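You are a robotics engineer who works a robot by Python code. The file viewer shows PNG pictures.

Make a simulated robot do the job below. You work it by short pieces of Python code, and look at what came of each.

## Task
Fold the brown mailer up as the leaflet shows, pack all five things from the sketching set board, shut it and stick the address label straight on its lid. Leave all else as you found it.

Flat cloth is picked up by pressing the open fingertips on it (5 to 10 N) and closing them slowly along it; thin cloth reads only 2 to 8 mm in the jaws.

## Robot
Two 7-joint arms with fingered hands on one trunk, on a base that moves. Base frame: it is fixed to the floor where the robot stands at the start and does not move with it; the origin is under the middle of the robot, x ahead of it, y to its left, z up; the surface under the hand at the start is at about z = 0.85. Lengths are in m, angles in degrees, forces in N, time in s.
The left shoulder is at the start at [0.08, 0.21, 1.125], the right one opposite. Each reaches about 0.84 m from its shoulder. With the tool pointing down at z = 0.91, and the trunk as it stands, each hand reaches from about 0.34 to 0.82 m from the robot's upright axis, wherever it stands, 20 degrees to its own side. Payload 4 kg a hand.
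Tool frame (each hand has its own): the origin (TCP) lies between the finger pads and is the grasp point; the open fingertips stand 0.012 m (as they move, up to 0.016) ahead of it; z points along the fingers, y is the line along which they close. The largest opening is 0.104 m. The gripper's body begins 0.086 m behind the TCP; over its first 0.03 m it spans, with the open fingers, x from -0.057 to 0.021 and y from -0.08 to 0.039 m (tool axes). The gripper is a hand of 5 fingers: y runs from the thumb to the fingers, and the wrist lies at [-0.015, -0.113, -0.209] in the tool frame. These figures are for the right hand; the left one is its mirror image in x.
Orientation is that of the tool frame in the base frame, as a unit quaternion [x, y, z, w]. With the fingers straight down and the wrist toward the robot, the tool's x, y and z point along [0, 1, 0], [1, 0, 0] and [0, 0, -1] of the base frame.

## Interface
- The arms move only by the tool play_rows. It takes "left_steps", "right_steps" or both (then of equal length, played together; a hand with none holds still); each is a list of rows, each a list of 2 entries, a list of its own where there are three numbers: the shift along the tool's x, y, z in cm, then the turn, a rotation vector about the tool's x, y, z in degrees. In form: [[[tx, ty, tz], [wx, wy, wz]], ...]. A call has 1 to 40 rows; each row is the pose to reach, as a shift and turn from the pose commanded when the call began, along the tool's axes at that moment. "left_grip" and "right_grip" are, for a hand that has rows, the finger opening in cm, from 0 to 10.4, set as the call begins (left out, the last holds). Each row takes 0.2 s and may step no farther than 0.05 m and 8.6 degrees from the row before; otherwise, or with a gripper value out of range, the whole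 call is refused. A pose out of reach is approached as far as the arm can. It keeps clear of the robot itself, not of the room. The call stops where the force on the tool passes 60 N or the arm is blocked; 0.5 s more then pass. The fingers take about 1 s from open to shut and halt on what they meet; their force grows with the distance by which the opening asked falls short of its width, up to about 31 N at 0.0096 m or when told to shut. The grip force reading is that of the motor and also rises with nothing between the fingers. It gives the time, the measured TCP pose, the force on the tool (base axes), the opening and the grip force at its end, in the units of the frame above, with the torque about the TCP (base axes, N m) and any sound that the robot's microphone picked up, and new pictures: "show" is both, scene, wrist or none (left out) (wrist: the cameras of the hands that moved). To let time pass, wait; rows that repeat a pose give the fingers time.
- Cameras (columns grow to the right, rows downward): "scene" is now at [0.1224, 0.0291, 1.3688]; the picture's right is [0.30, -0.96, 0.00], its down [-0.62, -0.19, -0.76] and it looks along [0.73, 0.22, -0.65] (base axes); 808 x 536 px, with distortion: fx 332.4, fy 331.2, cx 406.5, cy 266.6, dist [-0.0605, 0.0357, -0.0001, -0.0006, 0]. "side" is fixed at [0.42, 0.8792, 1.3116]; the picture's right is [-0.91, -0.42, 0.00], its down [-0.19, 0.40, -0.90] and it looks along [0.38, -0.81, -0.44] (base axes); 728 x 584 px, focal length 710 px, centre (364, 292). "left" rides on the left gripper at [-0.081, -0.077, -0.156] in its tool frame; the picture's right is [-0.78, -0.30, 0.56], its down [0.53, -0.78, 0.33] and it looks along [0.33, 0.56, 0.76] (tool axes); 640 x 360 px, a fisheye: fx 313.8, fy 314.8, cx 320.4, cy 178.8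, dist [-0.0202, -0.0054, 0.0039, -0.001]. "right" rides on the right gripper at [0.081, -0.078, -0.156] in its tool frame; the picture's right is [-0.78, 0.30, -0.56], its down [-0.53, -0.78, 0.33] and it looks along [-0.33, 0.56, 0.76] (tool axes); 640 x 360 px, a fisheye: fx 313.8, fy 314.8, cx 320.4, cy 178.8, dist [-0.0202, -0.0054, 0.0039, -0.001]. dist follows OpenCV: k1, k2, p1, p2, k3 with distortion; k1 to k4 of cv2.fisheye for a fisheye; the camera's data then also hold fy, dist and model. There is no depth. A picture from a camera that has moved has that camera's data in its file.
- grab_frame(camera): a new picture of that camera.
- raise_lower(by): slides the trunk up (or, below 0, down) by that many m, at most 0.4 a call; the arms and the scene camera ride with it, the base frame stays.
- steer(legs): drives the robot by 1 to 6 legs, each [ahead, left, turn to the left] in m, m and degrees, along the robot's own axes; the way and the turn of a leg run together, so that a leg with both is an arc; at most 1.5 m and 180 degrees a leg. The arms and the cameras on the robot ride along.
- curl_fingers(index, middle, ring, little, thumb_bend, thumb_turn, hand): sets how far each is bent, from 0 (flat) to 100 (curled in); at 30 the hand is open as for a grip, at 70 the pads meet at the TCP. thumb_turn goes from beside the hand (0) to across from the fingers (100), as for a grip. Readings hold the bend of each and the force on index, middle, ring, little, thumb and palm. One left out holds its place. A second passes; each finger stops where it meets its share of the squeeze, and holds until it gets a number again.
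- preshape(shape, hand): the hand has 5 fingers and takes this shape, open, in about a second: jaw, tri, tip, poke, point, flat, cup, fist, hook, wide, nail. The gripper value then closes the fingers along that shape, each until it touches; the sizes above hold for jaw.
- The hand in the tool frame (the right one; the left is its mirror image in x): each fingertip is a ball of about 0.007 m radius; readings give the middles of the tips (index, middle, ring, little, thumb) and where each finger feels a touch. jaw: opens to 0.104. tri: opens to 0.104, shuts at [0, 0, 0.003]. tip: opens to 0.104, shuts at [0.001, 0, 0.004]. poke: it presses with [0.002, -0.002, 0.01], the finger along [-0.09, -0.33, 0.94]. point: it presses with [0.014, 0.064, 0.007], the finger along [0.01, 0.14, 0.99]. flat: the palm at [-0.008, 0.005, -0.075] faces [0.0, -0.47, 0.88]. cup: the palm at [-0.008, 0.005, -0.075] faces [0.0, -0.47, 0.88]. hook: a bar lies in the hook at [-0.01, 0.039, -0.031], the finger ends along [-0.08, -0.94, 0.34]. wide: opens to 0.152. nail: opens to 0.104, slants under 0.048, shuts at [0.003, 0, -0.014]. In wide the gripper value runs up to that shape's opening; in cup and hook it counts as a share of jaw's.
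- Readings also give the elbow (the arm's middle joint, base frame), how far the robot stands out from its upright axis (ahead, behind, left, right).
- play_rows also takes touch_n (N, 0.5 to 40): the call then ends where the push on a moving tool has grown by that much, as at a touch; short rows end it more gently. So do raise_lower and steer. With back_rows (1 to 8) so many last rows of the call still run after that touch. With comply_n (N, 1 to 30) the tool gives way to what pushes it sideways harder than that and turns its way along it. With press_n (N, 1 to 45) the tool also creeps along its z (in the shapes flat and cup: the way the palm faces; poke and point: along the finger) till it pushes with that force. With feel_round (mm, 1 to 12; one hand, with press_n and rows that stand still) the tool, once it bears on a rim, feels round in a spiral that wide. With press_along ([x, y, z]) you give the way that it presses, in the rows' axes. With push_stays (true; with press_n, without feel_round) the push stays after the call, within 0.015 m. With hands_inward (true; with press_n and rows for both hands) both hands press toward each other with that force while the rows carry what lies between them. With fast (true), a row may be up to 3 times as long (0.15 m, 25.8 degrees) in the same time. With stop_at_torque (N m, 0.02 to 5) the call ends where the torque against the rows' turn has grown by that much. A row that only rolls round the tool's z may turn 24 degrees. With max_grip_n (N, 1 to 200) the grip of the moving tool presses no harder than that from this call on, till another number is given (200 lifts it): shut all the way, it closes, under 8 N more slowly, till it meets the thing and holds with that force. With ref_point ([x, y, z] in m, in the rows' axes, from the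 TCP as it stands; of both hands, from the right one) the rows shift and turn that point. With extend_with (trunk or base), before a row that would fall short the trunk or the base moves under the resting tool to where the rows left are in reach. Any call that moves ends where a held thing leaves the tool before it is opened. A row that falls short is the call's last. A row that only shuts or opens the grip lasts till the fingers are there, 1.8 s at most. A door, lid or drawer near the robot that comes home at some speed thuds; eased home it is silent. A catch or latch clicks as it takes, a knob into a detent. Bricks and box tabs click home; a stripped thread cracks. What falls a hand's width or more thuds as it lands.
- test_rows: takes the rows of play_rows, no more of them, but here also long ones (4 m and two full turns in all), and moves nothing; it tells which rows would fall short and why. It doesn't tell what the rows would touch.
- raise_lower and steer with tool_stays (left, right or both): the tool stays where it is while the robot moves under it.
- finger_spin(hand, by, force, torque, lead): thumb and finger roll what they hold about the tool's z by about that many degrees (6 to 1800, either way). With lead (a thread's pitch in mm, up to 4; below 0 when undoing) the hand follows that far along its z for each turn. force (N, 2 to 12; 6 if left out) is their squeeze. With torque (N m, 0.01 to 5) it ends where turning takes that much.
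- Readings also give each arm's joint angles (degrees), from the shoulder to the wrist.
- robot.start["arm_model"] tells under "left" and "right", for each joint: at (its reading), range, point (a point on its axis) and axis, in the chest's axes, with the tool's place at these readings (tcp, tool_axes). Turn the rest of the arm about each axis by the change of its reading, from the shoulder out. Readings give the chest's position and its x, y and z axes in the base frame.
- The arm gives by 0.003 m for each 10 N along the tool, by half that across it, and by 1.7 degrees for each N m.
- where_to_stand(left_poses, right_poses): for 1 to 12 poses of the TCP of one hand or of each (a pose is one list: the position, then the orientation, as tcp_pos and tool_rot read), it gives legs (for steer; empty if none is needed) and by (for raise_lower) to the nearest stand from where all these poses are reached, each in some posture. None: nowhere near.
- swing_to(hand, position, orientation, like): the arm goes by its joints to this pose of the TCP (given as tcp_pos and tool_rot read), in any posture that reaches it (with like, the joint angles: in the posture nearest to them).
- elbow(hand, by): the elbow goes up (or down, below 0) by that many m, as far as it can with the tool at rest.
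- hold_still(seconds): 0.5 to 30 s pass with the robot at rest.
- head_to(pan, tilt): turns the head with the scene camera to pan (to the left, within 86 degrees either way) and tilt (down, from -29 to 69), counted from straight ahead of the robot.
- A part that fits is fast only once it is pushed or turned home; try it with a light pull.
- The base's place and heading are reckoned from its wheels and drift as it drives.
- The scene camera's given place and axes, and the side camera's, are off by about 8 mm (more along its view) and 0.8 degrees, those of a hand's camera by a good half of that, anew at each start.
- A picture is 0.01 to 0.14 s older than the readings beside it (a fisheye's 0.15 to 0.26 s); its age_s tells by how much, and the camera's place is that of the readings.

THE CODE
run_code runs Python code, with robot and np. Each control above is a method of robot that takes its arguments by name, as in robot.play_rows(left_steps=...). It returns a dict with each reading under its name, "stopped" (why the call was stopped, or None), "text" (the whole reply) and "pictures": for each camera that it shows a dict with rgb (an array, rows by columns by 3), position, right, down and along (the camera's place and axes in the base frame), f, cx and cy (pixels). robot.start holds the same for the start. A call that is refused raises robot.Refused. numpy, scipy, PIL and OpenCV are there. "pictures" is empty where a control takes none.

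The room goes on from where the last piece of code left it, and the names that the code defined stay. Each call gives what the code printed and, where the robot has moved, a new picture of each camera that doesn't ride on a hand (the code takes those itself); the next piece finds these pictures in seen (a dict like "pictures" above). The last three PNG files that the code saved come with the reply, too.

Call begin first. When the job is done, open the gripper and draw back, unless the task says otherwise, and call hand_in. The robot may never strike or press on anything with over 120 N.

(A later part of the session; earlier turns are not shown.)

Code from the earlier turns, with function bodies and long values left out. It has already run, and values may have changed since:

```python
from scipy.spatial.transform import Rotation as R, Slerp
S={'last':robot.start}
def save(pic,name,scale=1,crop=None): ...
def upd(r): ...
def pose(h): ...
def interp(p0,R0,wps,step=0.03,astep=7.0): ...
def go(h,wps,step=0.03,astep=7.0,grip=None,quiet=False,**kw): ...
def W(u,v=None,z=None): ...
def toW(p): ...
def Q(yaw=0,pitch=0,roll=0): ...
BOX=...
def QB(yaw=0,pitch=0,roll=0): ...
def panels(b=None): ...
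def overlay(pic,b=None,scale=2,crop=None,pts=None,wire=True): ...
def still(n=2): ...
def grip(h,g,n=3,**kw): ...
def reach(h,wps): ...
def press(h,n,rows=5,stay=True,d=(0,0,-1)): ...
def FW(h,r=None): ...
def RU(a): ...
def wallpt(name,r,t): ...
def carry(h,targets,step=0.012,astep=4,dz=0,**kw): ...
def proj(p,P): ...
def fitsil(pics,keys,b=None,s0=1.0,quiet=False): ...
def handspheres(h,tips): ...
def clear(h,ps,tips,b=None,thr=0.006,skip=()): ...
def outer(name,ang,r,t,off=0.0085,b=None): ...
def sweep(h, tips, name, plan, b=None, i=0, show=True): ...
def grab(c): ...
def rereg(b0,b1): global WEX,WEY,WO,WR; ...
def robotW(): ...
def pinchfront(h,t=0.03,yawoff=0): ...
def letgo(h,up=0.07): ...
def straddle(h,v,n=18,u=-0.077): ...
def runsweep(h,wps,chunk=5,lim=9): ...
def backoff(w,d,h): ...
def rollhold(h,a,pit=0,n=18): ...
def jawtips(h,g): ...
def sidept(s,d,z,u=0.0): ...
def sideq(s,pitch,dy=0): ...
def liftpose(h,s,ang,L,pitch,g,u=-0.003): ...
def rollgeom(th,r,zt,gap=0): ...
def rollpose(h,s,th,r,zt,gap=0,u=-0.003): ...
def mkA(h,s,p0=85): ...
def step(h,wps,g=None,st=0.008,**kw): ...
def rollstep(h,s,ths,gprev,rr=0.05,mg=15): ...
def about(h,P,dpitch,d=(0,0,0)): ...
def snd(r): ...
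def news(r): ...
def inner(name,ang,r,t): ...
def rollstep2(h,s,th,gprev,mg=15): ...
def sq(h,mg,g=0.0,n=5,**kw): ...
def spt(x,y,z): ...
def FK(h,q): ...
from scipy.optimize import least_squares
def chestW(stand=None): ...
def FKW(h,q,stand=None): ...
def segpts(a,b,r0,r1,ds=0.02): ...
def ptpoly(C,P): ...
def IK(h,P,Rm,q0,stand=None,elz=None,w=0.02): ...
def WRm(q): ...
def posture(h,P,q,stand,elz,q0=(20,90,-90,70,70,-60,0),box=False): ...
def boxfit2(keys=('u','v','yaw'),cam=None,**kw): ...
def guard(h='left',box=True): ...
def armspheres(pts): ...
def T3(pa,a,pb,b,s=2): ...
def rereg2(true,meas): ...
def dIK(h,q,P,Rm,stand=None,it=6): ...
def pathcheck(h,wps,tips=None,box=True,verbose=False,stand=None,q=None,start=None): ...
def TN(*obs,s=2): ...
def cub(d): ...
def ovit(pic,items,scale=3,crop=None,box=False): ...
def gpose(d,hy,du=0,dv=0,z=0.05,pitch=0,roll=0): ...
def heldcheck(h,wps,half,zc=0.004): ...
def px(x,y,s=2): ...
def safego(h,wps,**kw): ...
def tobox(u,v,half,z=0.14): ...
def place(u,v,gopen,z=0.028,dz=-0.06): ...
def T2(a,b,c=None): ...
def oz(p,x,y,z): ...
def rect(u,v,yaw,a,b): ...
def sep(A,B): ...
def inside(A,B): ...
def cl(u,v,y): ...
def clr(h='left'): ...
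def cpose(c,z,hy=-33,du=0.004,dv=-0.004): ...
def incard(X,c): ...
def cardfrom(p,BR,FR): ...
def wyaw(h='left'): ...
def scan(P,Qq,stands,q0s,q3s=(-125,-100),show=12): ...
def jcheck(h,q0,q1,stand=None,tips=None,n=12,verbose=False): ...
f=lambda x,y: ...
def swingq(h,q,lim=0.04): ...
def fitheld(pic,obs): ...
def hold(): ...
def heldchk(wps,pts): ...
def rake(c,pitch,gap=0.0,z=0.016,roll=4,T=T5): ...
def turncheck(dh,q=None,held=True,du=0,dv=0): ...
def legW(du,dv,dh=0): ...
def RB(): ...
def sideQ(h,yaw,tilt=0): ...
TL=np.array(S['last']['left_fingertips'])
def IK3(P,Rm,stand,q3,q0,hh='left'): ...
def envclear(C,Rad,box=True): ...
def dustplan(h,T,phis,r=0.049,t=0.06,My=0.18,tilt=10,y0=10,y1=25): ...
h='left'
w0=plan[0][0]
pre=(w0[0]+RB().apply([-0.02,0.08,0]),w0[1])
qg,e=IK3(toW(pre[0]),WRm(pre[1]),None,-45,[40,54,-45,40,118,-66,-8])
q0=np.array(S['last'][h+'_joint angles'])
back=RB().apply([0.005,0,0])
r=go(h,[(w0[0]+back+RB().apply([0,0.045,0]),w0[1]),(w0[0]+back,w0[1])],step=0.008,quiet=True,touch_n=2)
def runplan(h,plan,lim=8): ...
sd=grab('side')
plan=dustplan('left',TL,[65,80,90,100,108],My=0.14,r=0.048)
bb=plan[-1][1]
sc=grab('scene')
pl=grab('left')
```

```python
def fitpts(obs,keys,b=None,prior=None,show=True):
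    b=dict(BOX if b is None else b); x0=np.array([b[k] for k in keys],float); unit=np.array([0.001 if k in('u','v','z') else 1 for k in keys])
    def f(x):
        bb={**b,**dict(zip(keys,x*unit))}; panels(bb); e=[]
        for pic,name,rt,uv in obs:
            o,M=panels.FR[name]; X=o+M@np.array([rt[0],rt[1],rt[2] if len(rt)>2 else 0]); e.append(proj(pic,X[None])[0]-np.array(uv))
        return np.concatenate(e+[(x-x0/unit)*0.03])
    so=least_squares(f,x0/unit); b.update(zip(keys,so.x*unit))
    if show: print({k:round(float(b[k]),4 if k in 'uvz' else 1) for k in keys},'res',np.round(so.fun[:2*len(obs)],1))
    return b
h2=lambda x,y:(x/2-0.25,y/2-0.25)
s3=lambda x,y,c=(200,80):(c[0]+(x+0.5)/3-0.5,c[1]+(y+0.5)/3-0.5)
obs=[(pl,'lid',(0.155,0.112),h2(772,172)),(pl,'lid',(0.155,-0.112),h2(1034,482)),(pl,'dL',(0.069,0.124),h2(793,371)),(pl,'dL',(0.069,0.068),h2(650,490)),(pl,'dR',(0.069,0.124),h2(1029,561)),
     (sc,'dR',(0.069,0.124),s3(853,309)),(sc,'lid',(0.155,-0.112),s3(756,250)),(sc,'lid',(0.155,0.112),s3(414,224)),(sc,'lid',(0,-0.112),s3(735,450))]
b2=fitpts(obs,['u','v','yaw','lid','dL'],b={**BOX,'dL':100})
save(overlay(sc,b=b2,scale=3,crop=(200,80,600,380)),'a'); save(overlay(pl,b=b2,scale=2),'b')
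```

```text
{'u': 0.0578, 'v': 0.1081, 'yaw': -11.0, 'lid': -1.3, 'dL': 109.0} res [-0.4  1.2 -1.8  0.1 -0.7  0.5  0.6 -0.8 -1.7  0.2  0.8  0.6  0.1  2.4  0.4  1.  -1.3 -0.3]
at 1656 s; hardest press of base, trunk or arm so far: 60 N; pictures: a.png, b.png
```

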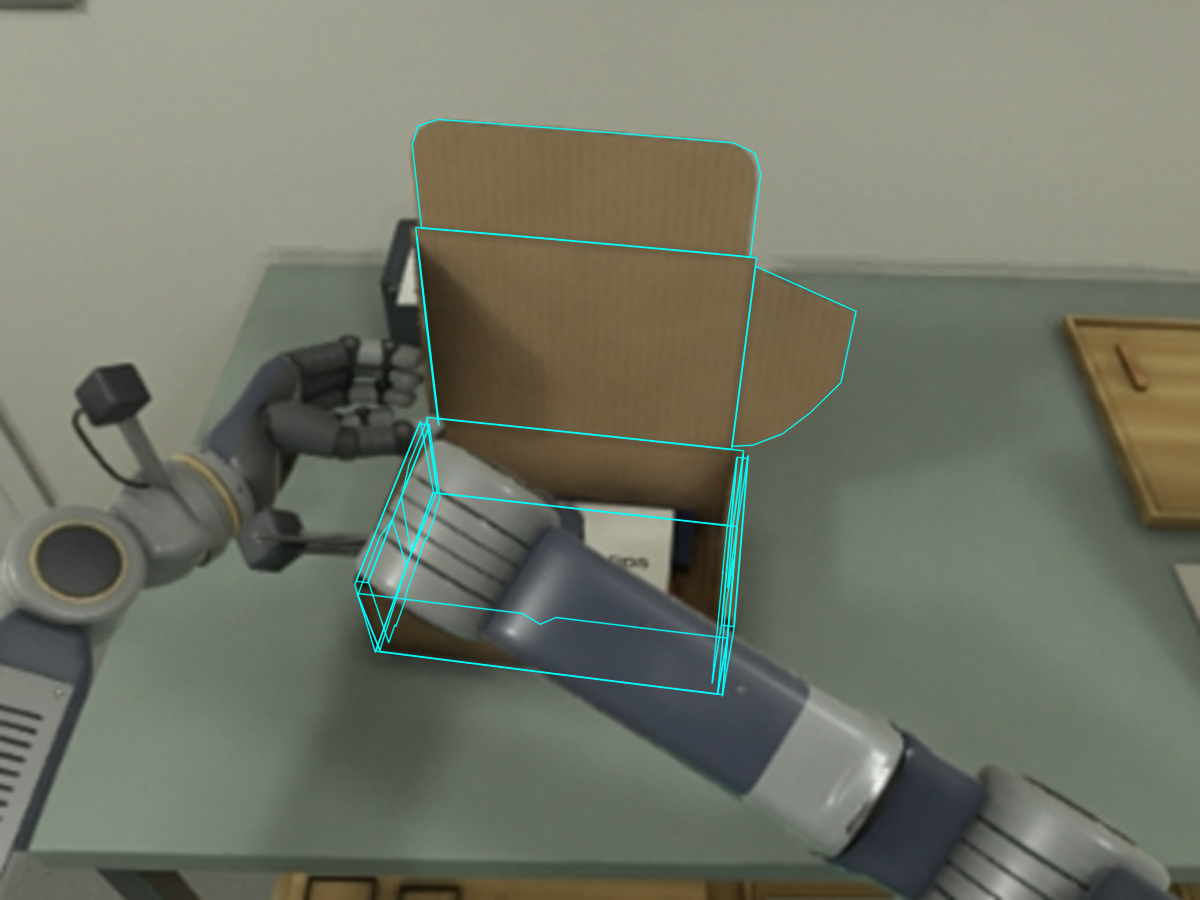

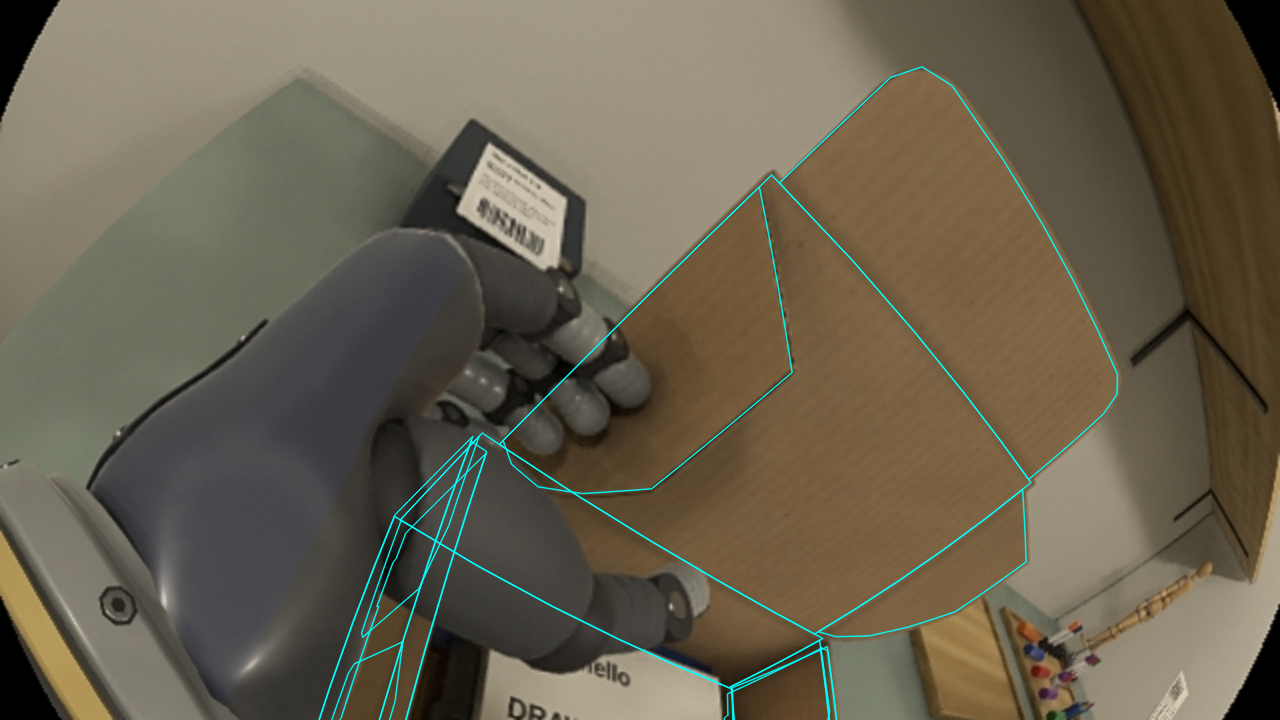

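```python
BOX.update({k:b2[k] for k in('u','v','yaw','lid')}); BOX['dL']=77
p,q=pose(h); go(h,[(p+RB().apply([-0.005,0.03,0]),q),(p+RB().apply([-0.005,0.07,0.02]),q)],step=0.008,quiet=True)
upd(robot.hold_still(seconds=1))
sc=grab('scene'); pl=grab('left'); save(overlay(sc,scale=3,crop=(200,80,600,380)),'a'); save(overlay(pl,scale=2),'b')
```

```text
at 1659 s; hardest press of base, trunk or arm so far: 60 N; pictures: scene, side, a.png, b.png
```

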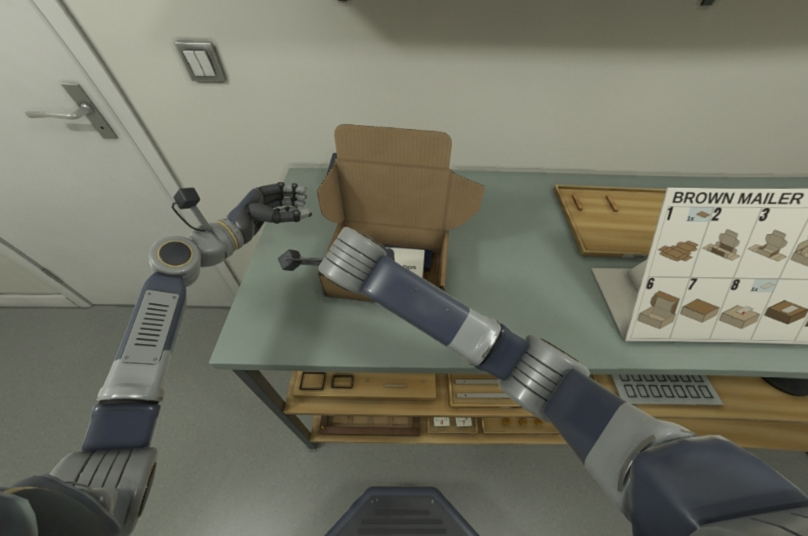

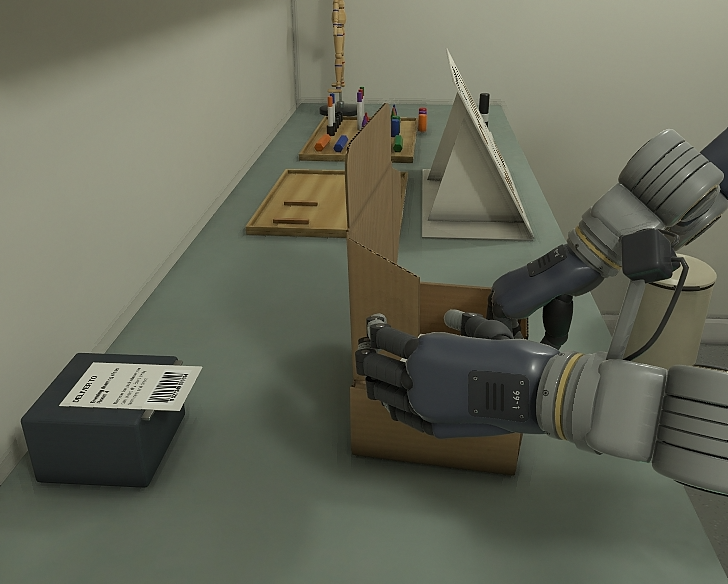

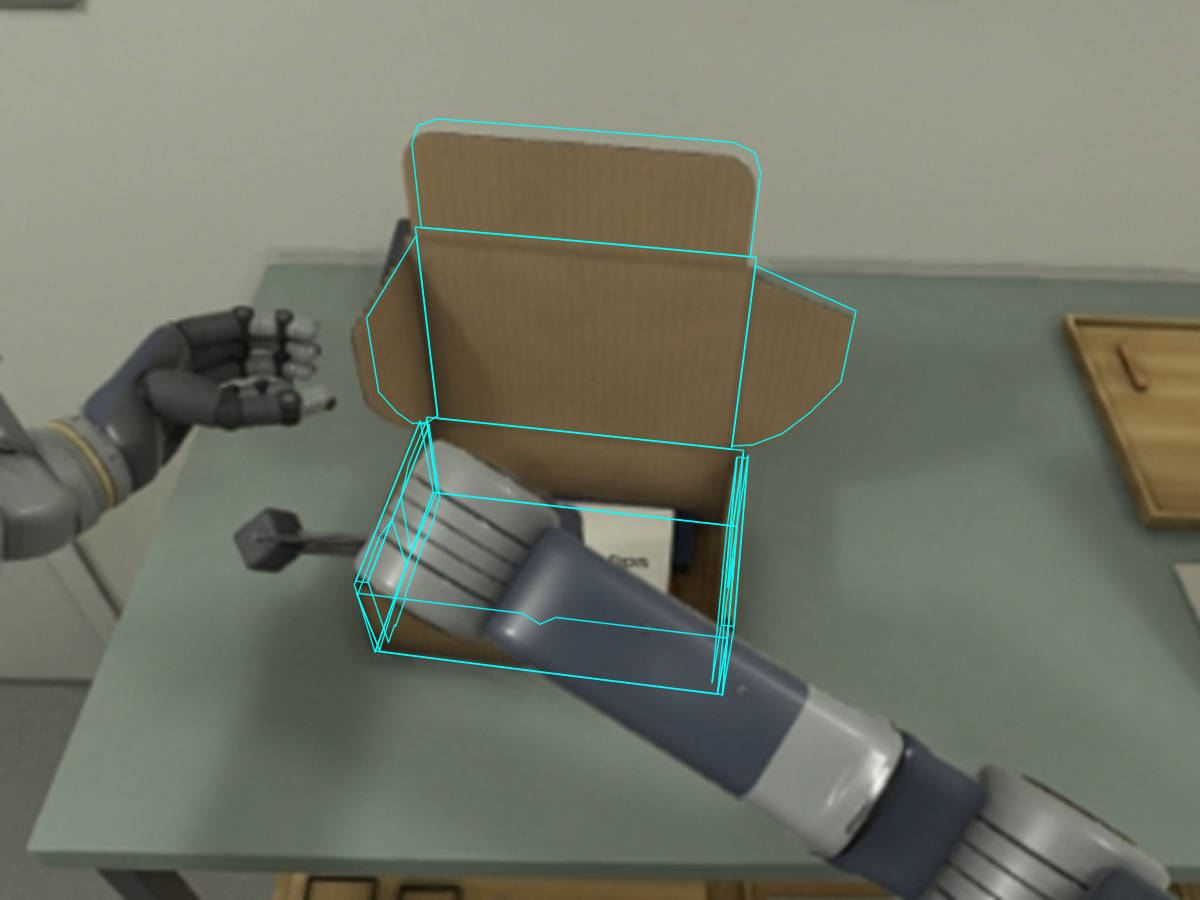

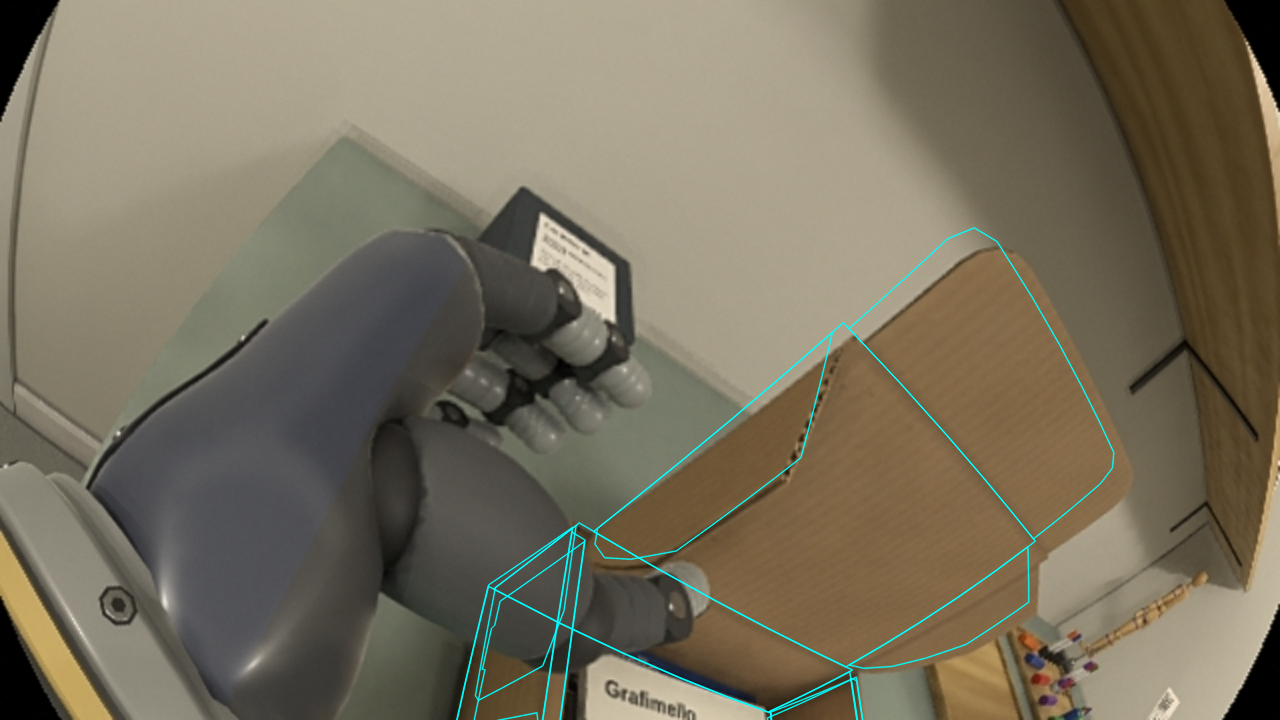

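```python
obs=[(pl,'lid',(0.155,0.112),h2(845,340)),(pl,'lid',(0.155,-0.112),h2(1048,553)),(pl,'dL',(0.069,0.124),h2(787,477)),(pl,'dR',(0.069,0.124),h2(1037,615)),
     (sc,'dR',(0.069,0.124),s3(853,317)),(sc,'lid',(0.155,-0.112),s3(754,260)),(sc,'lid',(0.155,0.112),s3(408,233)),(sc,'lid',(0,-0.112),s3(733,450)),(sc,'dL',(0.069,0.124),s3(351,330)),(sc,'dL',(0.069,0.068),s3(366,402))]
b2=fitpts(obs,['u','v','yaw','lid','dL'])
```

```text
{'u': 0.0529, 'v': 0.1098, 'yaw': -10.9, 'lid': 1.5, 'dL': 72.7} res [ 2.4 -1.2 -3.2  1.  -0.4 -0.1 -2.1 -0.9  0.5  0.9 -0.   2.3  0.   1.1 -1.2  1.1  0.7  0.2  0.4 -0.2]
at 1659 s; hardest press of base, trunk or arm so far: 60 N; pictures: none, as the robot has not moved
```

```python
BOX.update({k:b2[k] for k in('u','v','yaw','lid','dL')})
letgo('right',up=0.09)
safego('right',[(W(-0.1,-0.06,0.2),Q(10,0,0))],lim=0.02,step=0.03)
grip('right',5.0,4); TR=np.array(S['last']['right_fingertips'])
p,q=pose('left'); safego('left',[(p+RB().apply([-0.06,0.03,0.03]),q)],lim=0.02,step=0.02)
sc=grab('scene'); fitsil([sc],['u','v','yaw','lid']); save(overlay(sc,scale=3,crop=(200,80,600,380)),'a')
planR=dustplan('right',TR,[-22,0,10,20,35,50,65,80,90,100,108],My=0.14)
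q=np.array([40,54,-45,40,118,-66,-8.])
for q3 in (-20,-45):
  for (w,bb) in [((planR[0][0][0]+RB().apply([-0.02,-0.06,0]),planR[0][0][1]),BOX)]+planR[::2]:
    q,e=IK3(toW(w[0]),WRm(w[1]),None,q3,q,'right'); pts=FKW('right',q)[0]; d=envclear(*armspheres(pts)); print(np.round(q).astype(int),round(e,2),np.round(pts[3],2),np.round(pts[5],2),round(d['leaf'],3),round(d['tab'],3),clear('right',w,TR,bb,0.005))
```

```text
path {'box': [0.172, 0.076]} err 0.0 q [27, 47, -39, 121, 31, -115, 23] el [-0.29 -0.23  0.15]
 at [-0.1013 -0.0596  0.2016] [27, 47, -39, 122, 32, -116, 24]  
path {'box': [0.158, 0.045]} err 0.0 q [68, 33, -53, 90, 89, -50, 28] el [-0.39  0.45  0.11]
 at [0.0528 0.3103 0.2088] [68, 33, -54, 91, 88, -50, 28]  
sil {'u': 0.0604, 'v': 0.1088, 'yaw': -10.5, 'lid': 4.5}
[ 33  26 -20  77  79 -52  15] 0.0 [-0.38 -0.19  0.09] [-0.1  -0.27  0.17] 0.061 0.099 []
[ 24  28 -20  74  76 -43  19] 0.0 [-0.36 -0.18  0.1 ] [-0.07 -0.21  0.17] 0.105 0.095 []
[ 27  20 -20  85  71 -45  22] 0.0 [-0.4  -0.16  0.08] [-0.11 -0.2   0.17] 0.121 0.101 ['dR/ring3:-1']
[ 26  11 -20  93  65 -42  24] 0.0 [-0.44 -0.14  0.07] [-0.15 -0.18  0.16] 0.154 0.103 ['dR/ring3:-1']
[ 22   7 -20  98  55 -35  33] 0.0 [-0.45 -0.13  0.07] [-0.17 -0.15  0.16] 0.192 0.109 ['dR/index3:-2']
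[ 15   8 -20  98  39 -29  49] 0.0 [-0.44 -0.13  0.07] [-0.16 -0.11  0.17] 0.22 0.116 ['dR/index3:-4']
[ 10  10 -20  97  25 -27  63] 0.0 [-0.43 -0.13  0.07] [-0.16 -0.09  0.18] 0.242 0.117 ['dR/index3:-3']
[ 49  31 -45  77  89 -43  17] 0.0 [-0.39 -0.23  0.11] [-0.1  -0.27  0.17] 0.061 0.106 []
[ 39  33 -45  74  86 -34  21] 0.0 [-0.36 -0.23  0.11] [-0.07 -0.21  0.17] 0.105 0.102 []
[ 44  24 -45  85  77 -38  26] 0.0 [-0.4  -0.2   0.09] [-0.11 -0.2   0.17] 0.121 0.104 ['dR/ring3:-1']
[ 47  14 -45  93  68 -37  28] 0.0 [-0.44 -0.17  0.08] [-0.15 -0.18  0.16] 0.154 0.104 ['dR/ring3:-1']
[ 44   9 -45  98  55 -32  36] 0.0 [-0.46 -0.15  0.07] [-0.17 -0.15  0.16] 0.192 0.11 ['dR/index3:-2']
[ 37  11 -45  98  37 -27  56] 0.0 [-0.44 -0.15  0.07] [-0.16 -0.11  0.17] 0.22 0.116 ['dR/index3:-4']
[ 31  13 -45  97  20 -25  74] 0.0 [-0.43 -0.15  0.07] [-0.16 -0.09  0.18] 0.242 0.117 ['dR/index3:-3']
at 1670 s; hardest press of base, trunk or arm so far: 60 N; pictures: scene, side, a.png
```

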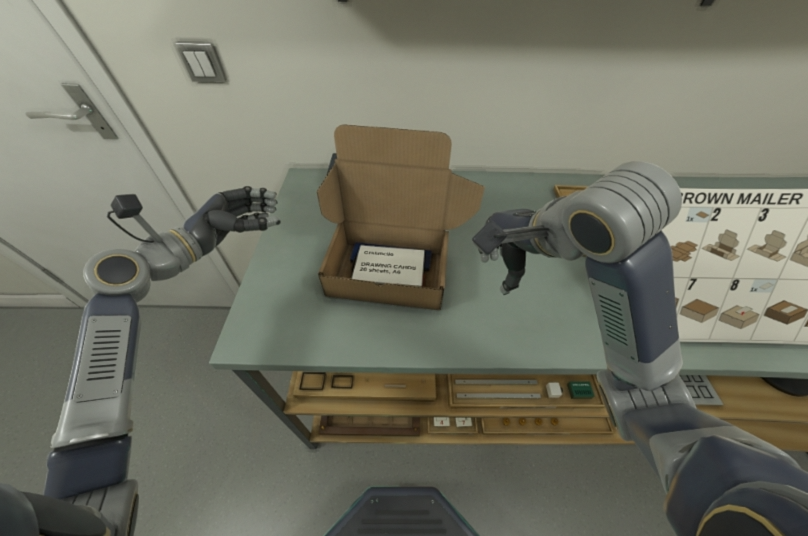

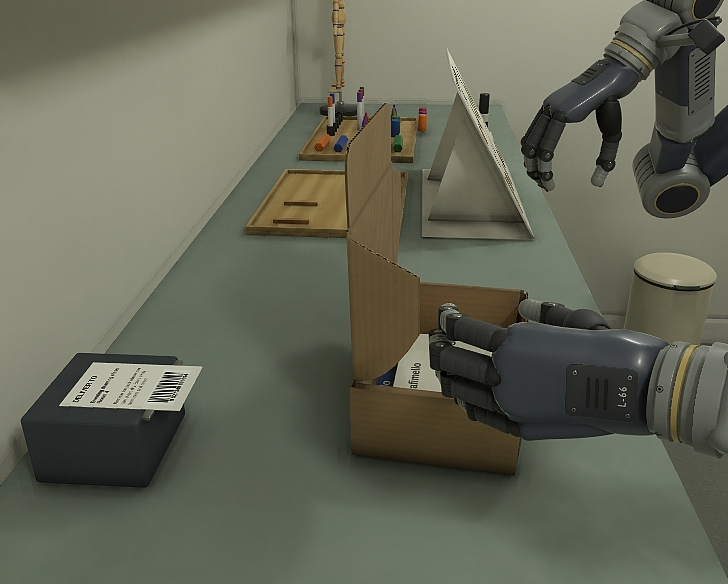

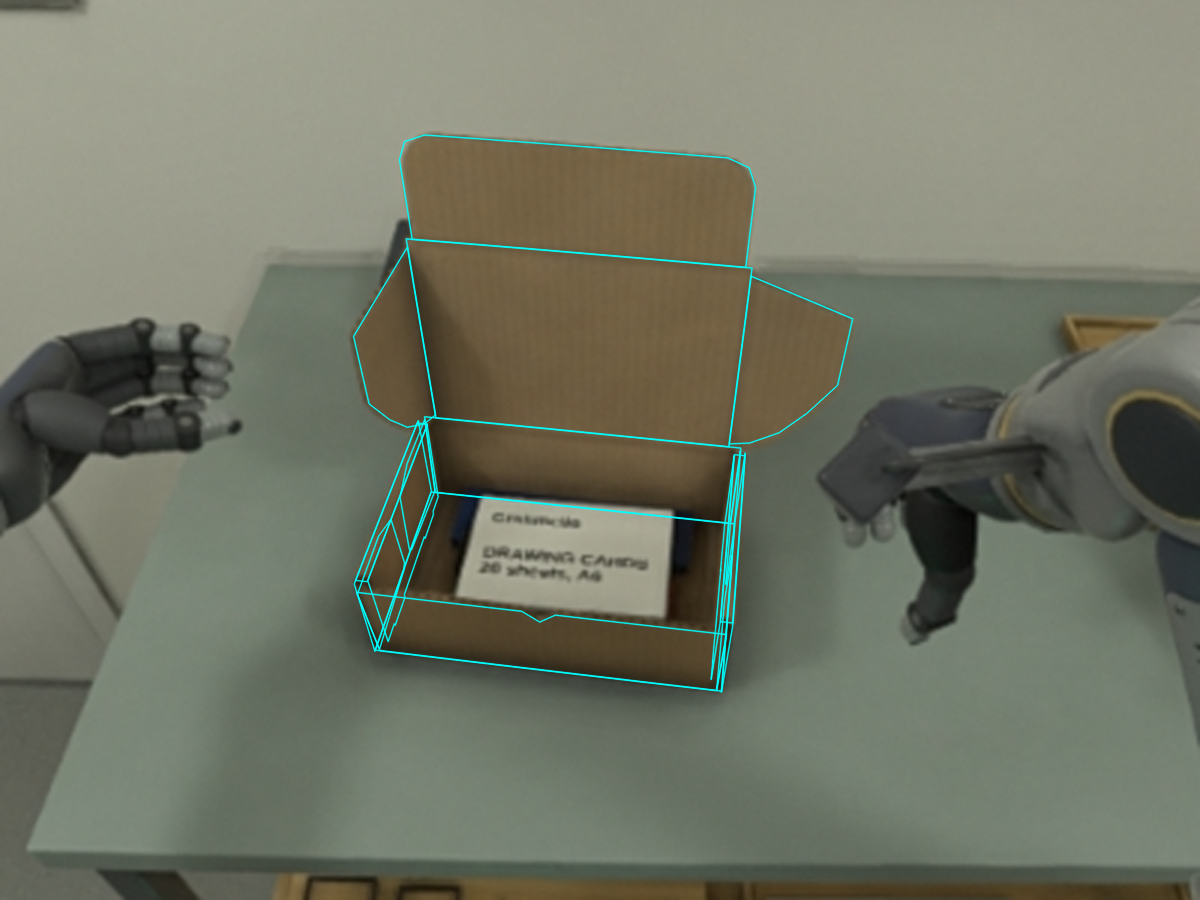

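```python
Pg=wallpt('front',0.055,-0.03)
safego('left',[(W(0.0,0.24,0.2),Q(-25,10,35)),(Pg+[0,0,0.09],QB(-2,0))],lim=0.012,step=0.03,astep=6)
pinchfront('left',-0.03,-2)
r=carry('left',[(0.085,0.125,4)],step=0.006,astep=2); print(r and r['stopped'])
r=press('left',6,rows=5); print(FW('left'),r['left_finger forces'])
BOX['yaw']=-1
sc=grab('scene'); pl=grab('left'); fitsil([pl],['u','v','yaw','lid']); save(overlay(sc,scale=3,crop=(200,80,600,380)),'a'); save(overlay(pl,scale=2),'b')
```

```text
path {'box': [0.191, 0.05]} err 0.0 q [20, 65, -71, 100, 35, -92, 55] el [-0.19  0.4   0.24]
 at [-0.0294  0.0939  0.1442] [20, 65, -71, 101, 34, -93, 56]  
pinch [11.9, 6.4, 3.8, 1.1, 22.4, 0.0]
t=1683.8 stop=None
 left: tcpW=[0.0003 0.0892 0.0569] F=[-0.6 -0.8  0. ] w=0.0002 ff=[13.4, 5.6, 2.6, 0.2, 22.5, 0.1] q=[16, 57, -76, 89, 21, -88, 68] elW=[-0.2   0.38  0.2 ]
None
[-1.04 -0.22  4.72] [14.0, 5.8, 2.6, 0.0, 23.8, 0.1]
sil {'u': 0.0795, 'v': 0.126, 'yaw': 5.2, 'lid': 7.5}
at 1685 s; hardest press of base, trunk or arm so far: 60 N; pictures: scene, side, a.png, b.png
```

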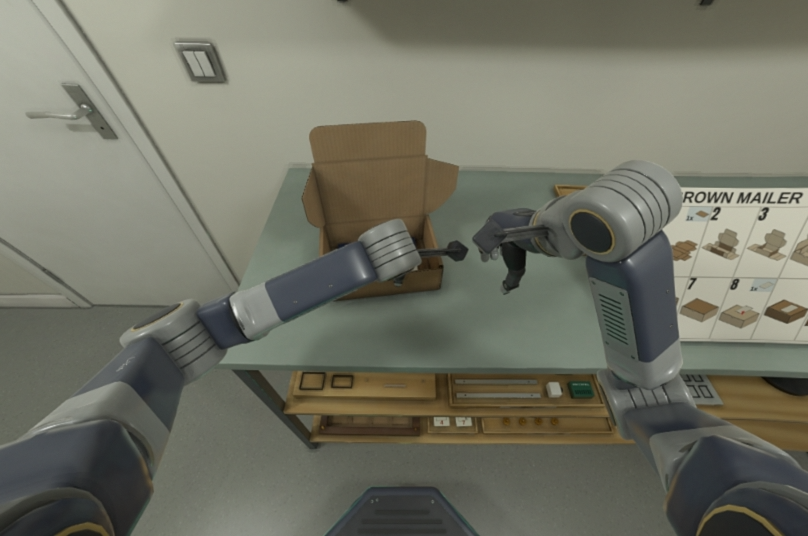

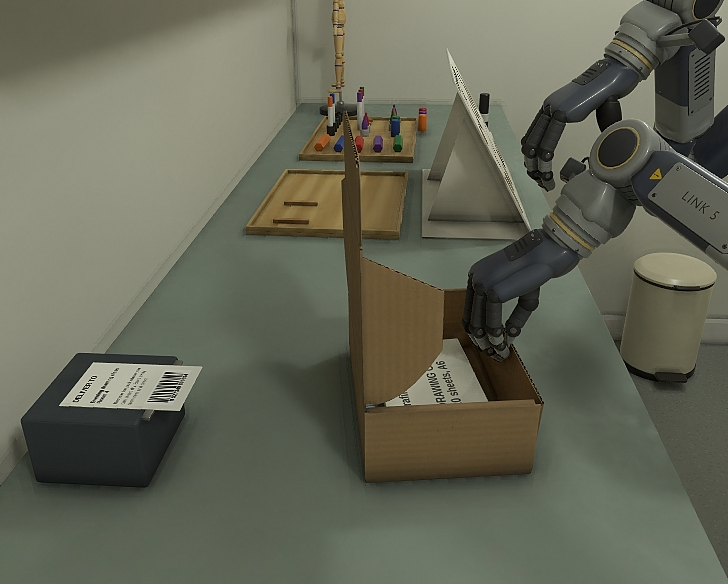

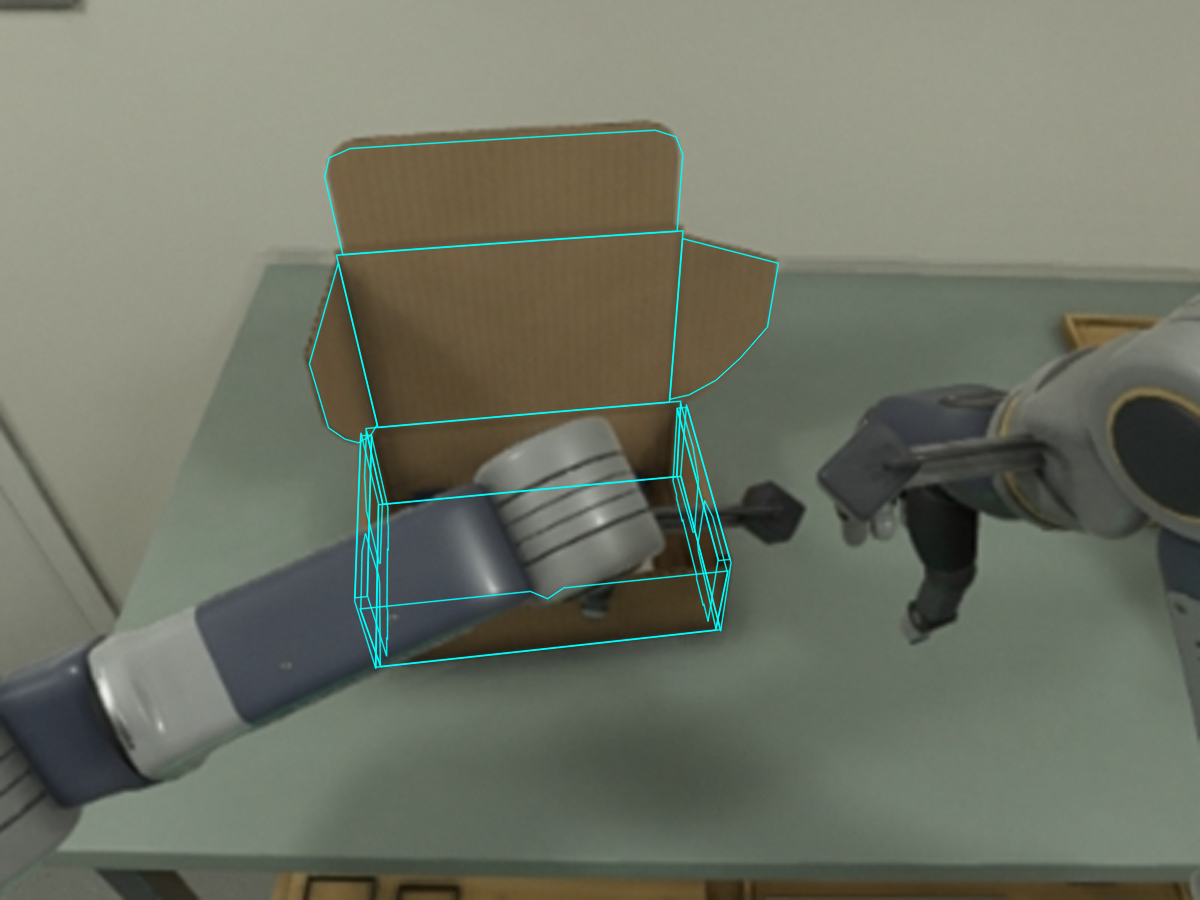

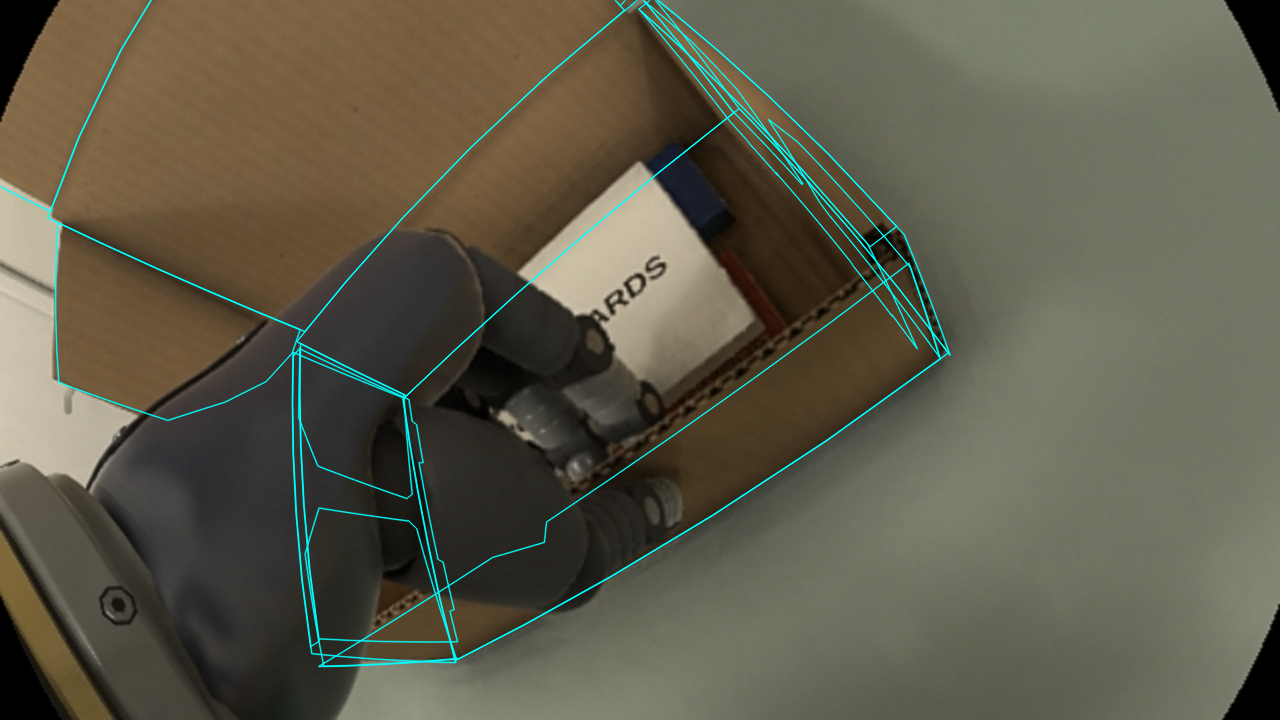

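```python
BOX['lid']=5.5; BOX['front']=89; fitsil([sc,pl],['u','v','yaw','lid'])
h='right'
planR=dustplan('right',TR,[-25,0,10,20,35,50,65,80,90,100,108],My=0.14,r=0.048); w0=planR[0][0]
pre=(w0[0]+RB().apply([-0.02,-0.06,0]),w0[1])
qg,e=IK3(toW(pre[0]),WRm(pre[1]),None,-40,[40,54,-45,40,118,-66,-8],'right'); print(np.round(qg),e)
q0=np.array(S['last'][h+'_joint angles']); c,zm=jcheck(h,q0,qg,verbose=True)
pathcheck(h,[(w0[0]+RB().apply([0,-0.04,0]),w0[1])]+[w for w,bb in planR],q=qg,start=pre,box=False)
```

```text
sil {'u': 0.079, 'v': 0.126, 'yaw': 5.6, 'lid': 5.9}
[ 27.  55. -40.  36. 116. -56.  -7.] 7.494005416219807e-14
[-0.104 -0.061  0.203]
[-0.087 -0.043  0.19 ]
[-0.072 -0.025  0.179]
[-0.057 -0.009  0.171]
[-0.041  0.005  0.167]
[-0.023  0.015  0.166]
[-0.     0.02   0.168]
[0.027 0.018 0.17 ]
[0.058 0.009 0.171]
[ 0.091 -0.01   0.17 ]
[ 0.126 -0.038  0.164]
[ 0.16  -0.075  0.151]
jcheck {'leaf': 0.051, 'box': 0.003} zmin 0.105
path {'leaf': [0.061, 0.07], 'tab': [0.097, 0.11]} err 0.0 q [36, 35, -59, 79, 71, -21, 42] el [-0.35 -0.23  0.12]
at 1685 s; hardest press of base, trunk or arm so far: 60 N; pictures: none, as the robot has not moved
```

```python
def handgap(pR=None,pL=None):
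    out=[]
    for hh,ps in (('left',pL),('right',pR)):
        N,C,Rad=handspheres(hh,S['last'][hh+'_fingertips']); ps=ps or pose(hh); out.append((N,ps[0]+ps[1].apply(C),Rad))
    D=np.linalg.norm(out[0][1][:,None]-out[1][1][None],axis=2)-out[0][2][:,None]-out[1][2][None]; i,j=np.unravel_index(D.argmin(),D.shape); return round(float(D.min()),3),out[0][0][i],out[1][0][j]
wps=[(W(-0.03,-0.10,0.2),Q(12,0,0)),(W(0.02,-0.09,0.17),sideQ(h,15,25)),(W(0.08,-0.08,0.155),pre[1]),pre]
print(min(handgap(pR=w) for w in interp(*pose(h),wps,0.02,5)), min(handgap(pR=w) for w,bb in planR))
pathcheck(h,wps); print(reach(h,wps))
```

```text
(0.037, 'cam', 'index2') (0.043, 'palm', 'thumb3')
path {'leaf': [0.034, 0.036], 'box': [0.165, 0.021], 'tab': [0.098, 0.125]} err 0.0 q [17, 51, -8, 36, 88, -64, -5] el [-0.26 -0.19  0.17]
True
at 1685 s; hardest press of base, trunk or arm so far: 60 N; pictures: scene, side
```

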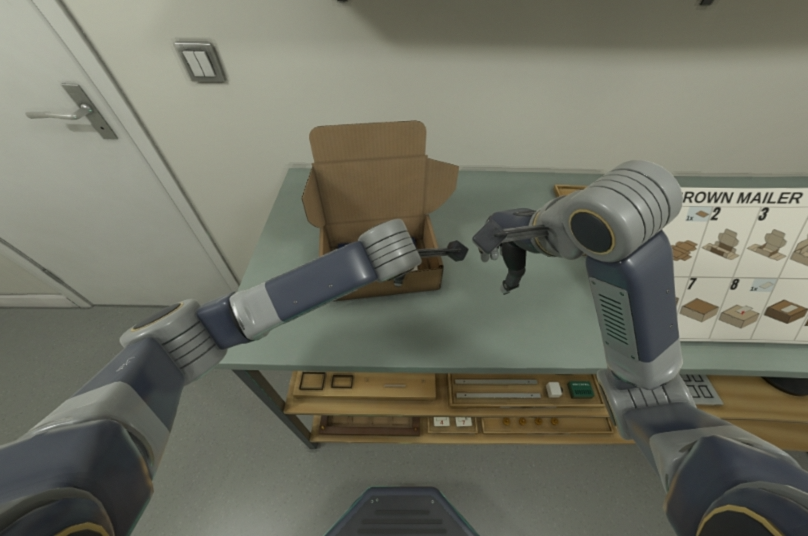

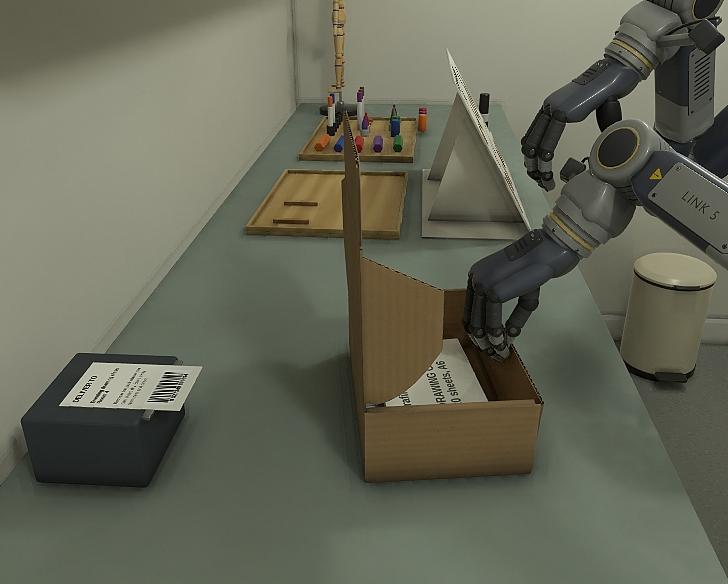

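```python
pre=(w0[0]+RB().apply([-0.012,-0.05,0]),w0[1])
wps=[(W(-0.02,-0.09,0.2),Q(5,0,0)),(W(0.04,-0.085,0.17),sideQ(h,42,25)),(W(0.11,-0.08,0.155),sideQ(h,25,10)),pre]
g=min(handgap(pR=w) for w in interp(*pose(h),wps,0.02,5)); print(g)
m,qq,e=pathcheck(h,wps)
assert m['leaf'].min()>0.05 and g[0]>0.025
safego(h,wps,lim=0.012,step=0.02,astep=5); clr(h)
pr=grab('right'); save(overlay(pr,scale=2),'a')
```

```text
(0.037, 'cam', 'index2')
path {'leaf': [0.059, 0.062], 'box': [0.152, 0.017], 'tab': [0.098, 0.125]} err 0.0 q [19, 53, -17, 35, 96, -60, -6] el [-0.26 -0.2   0.17]
path {'leaf': [0.059, 0.062], 'box': [0.152, 0.017], 'tab': [0.098, 0.125]} err 0.0 q [19, 53, -17, 35, 96, -60, -6] el [-0.26 -0.2   0.17]
 at [ 0.1662 -0.0632  0.1512] [19, 52, -16, 37, 95, -61, -5]  
arm clear {'leaf': 0.065} [19, 52, -16, 37, 95, -61, -5]
at 1692 s; hardest press of base, trunk or arm so far: 60 N; pictures: scene, side, a.png
```

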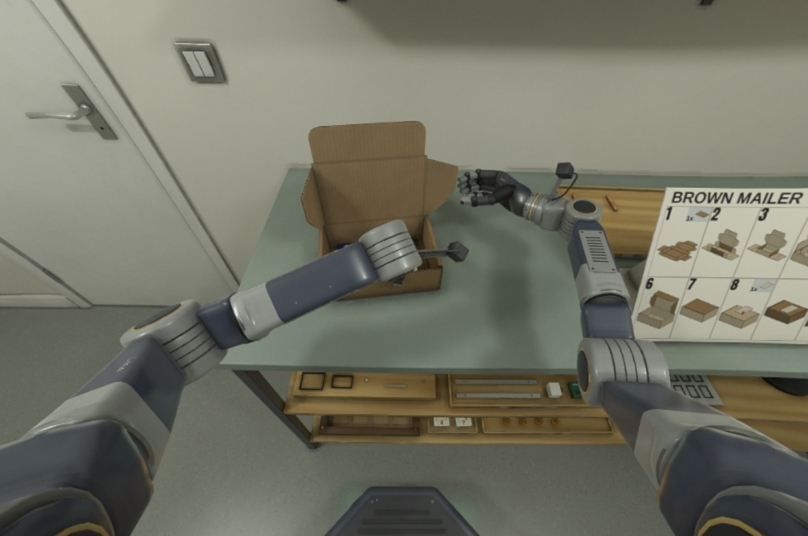

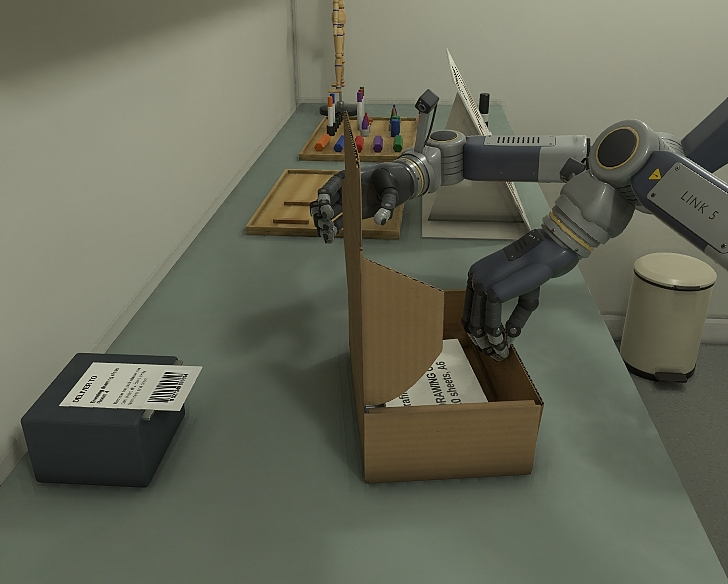

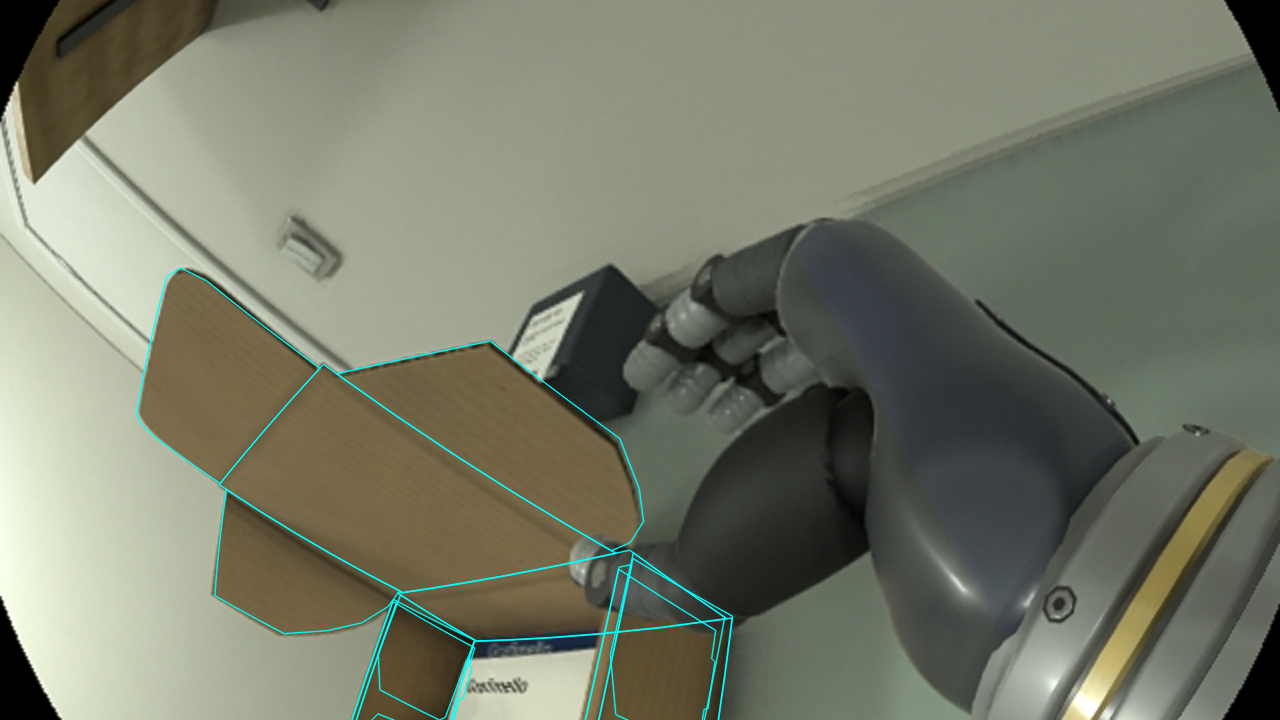

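```python
r=go(h,[(w0[0]+RB().apply([0,-0.04,0]),w0[1]),w0],step=0.008,quiet=True,touch_n=2); print(r['stopped'])
assert not r['stopped']
ok=runplan(h,planR[1:]); clr(h)
bb=planR[-1][1]; sc=grab('scene'); pr=grab('right'); save(overlay(sc,b=bb,scale=3,crop=(200,80,600,380)),'a'); save(overlay(pr,b=bb,scale=2),'b')
```

```text
None
{'lid': 6, 'dL': 73, 'dR': 0, 'tuck': 0} F [-0.   0.2  0.4] [0.0, 0.1, 0.1, 0.1, 0.0, 0.0] other [-0.86 -2.33  5.53]  
{'lid': 12, 'dL': 73, 'dR': 10, 'tuck': 0} F [ 1.6 -0.1 -0.4] [0.1, 0.9, 1.0, 0.0, 0.0, 0.1] other [-1.45 -1.74  6.03]  
{'lid': 18, 'dL': 73, 'dR': 20, 'tuck': 0} F [ 2.3 -1.1  1.1] [0.0, 1.9, 0.8, 0.0, 0.1, 0.0] other [-1.1  -2.45  5.74]  
{'lid': 24, 'dL': 73, 'dR': 35, 'tuck': 0} F [ 2.5 -1.   0.7] [0.1, 2.1, 0.0, 0.0, 0.1, 0.0] other [-1.03 -2.27  5.59]  
{'lid': 20, 'dL': 73, 'dR': 50, 'tuck': 0} F [ 2.2 -1.3  0.4] [0.7, 1.6, 0.1, 0.0, 0.0, 0.1] other [-1.19 -1.46  5.56]  
{'lid': 15, 'dL': 73, 'dR': 65, 'tuck': 0} F [ 0.9 -2.   0.3] [0.8, 1.7, 0.0, 0.0, 0.0, 0.1] other [-1.52 -0.06  5.6 ]  
{'lid': 10, 'dL': 73, 'dR': 80, 'tuck': 0} F [ 1.4 -2.3 -0.5] [2.3, 0.1, 0.0, 0.0, 0.0, 0.0] other [-1.51 -0.    5.11]  
{'lid': 6, 'dL': 73, 'dR': 90, 'tuck': 0} F [-0.6 -2.  -0. ] [1.7, 0.1, 0.1, 0.1, 0.0, 0.0] other [0.38 1.29 5.73]  
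{'lid': 2, 'dL': 73, 'dR': 100, 'tuck': 0} F [-0.3 -2.2 -1. ] [2.1, 0.0, 0.1, 0.1, 0.0, 0.1] other [0.38 0.73 6.15]  
{'lid': -1, 'dL': 73, 'dR': 108, 'tuck': 0} F [-1.2 -2.3 -0.5] [2.4, 0.0, 0.1, 0.1, 0.0, 0.0] other [1.03 0.98 6.11]  
arm clear {} [16, 25, -24, 80, 65, -35, 31]
at 1713 s; hardest press of base, trunk or arm so far: 60 N; pictures: scene, side, a.png, b.png
```

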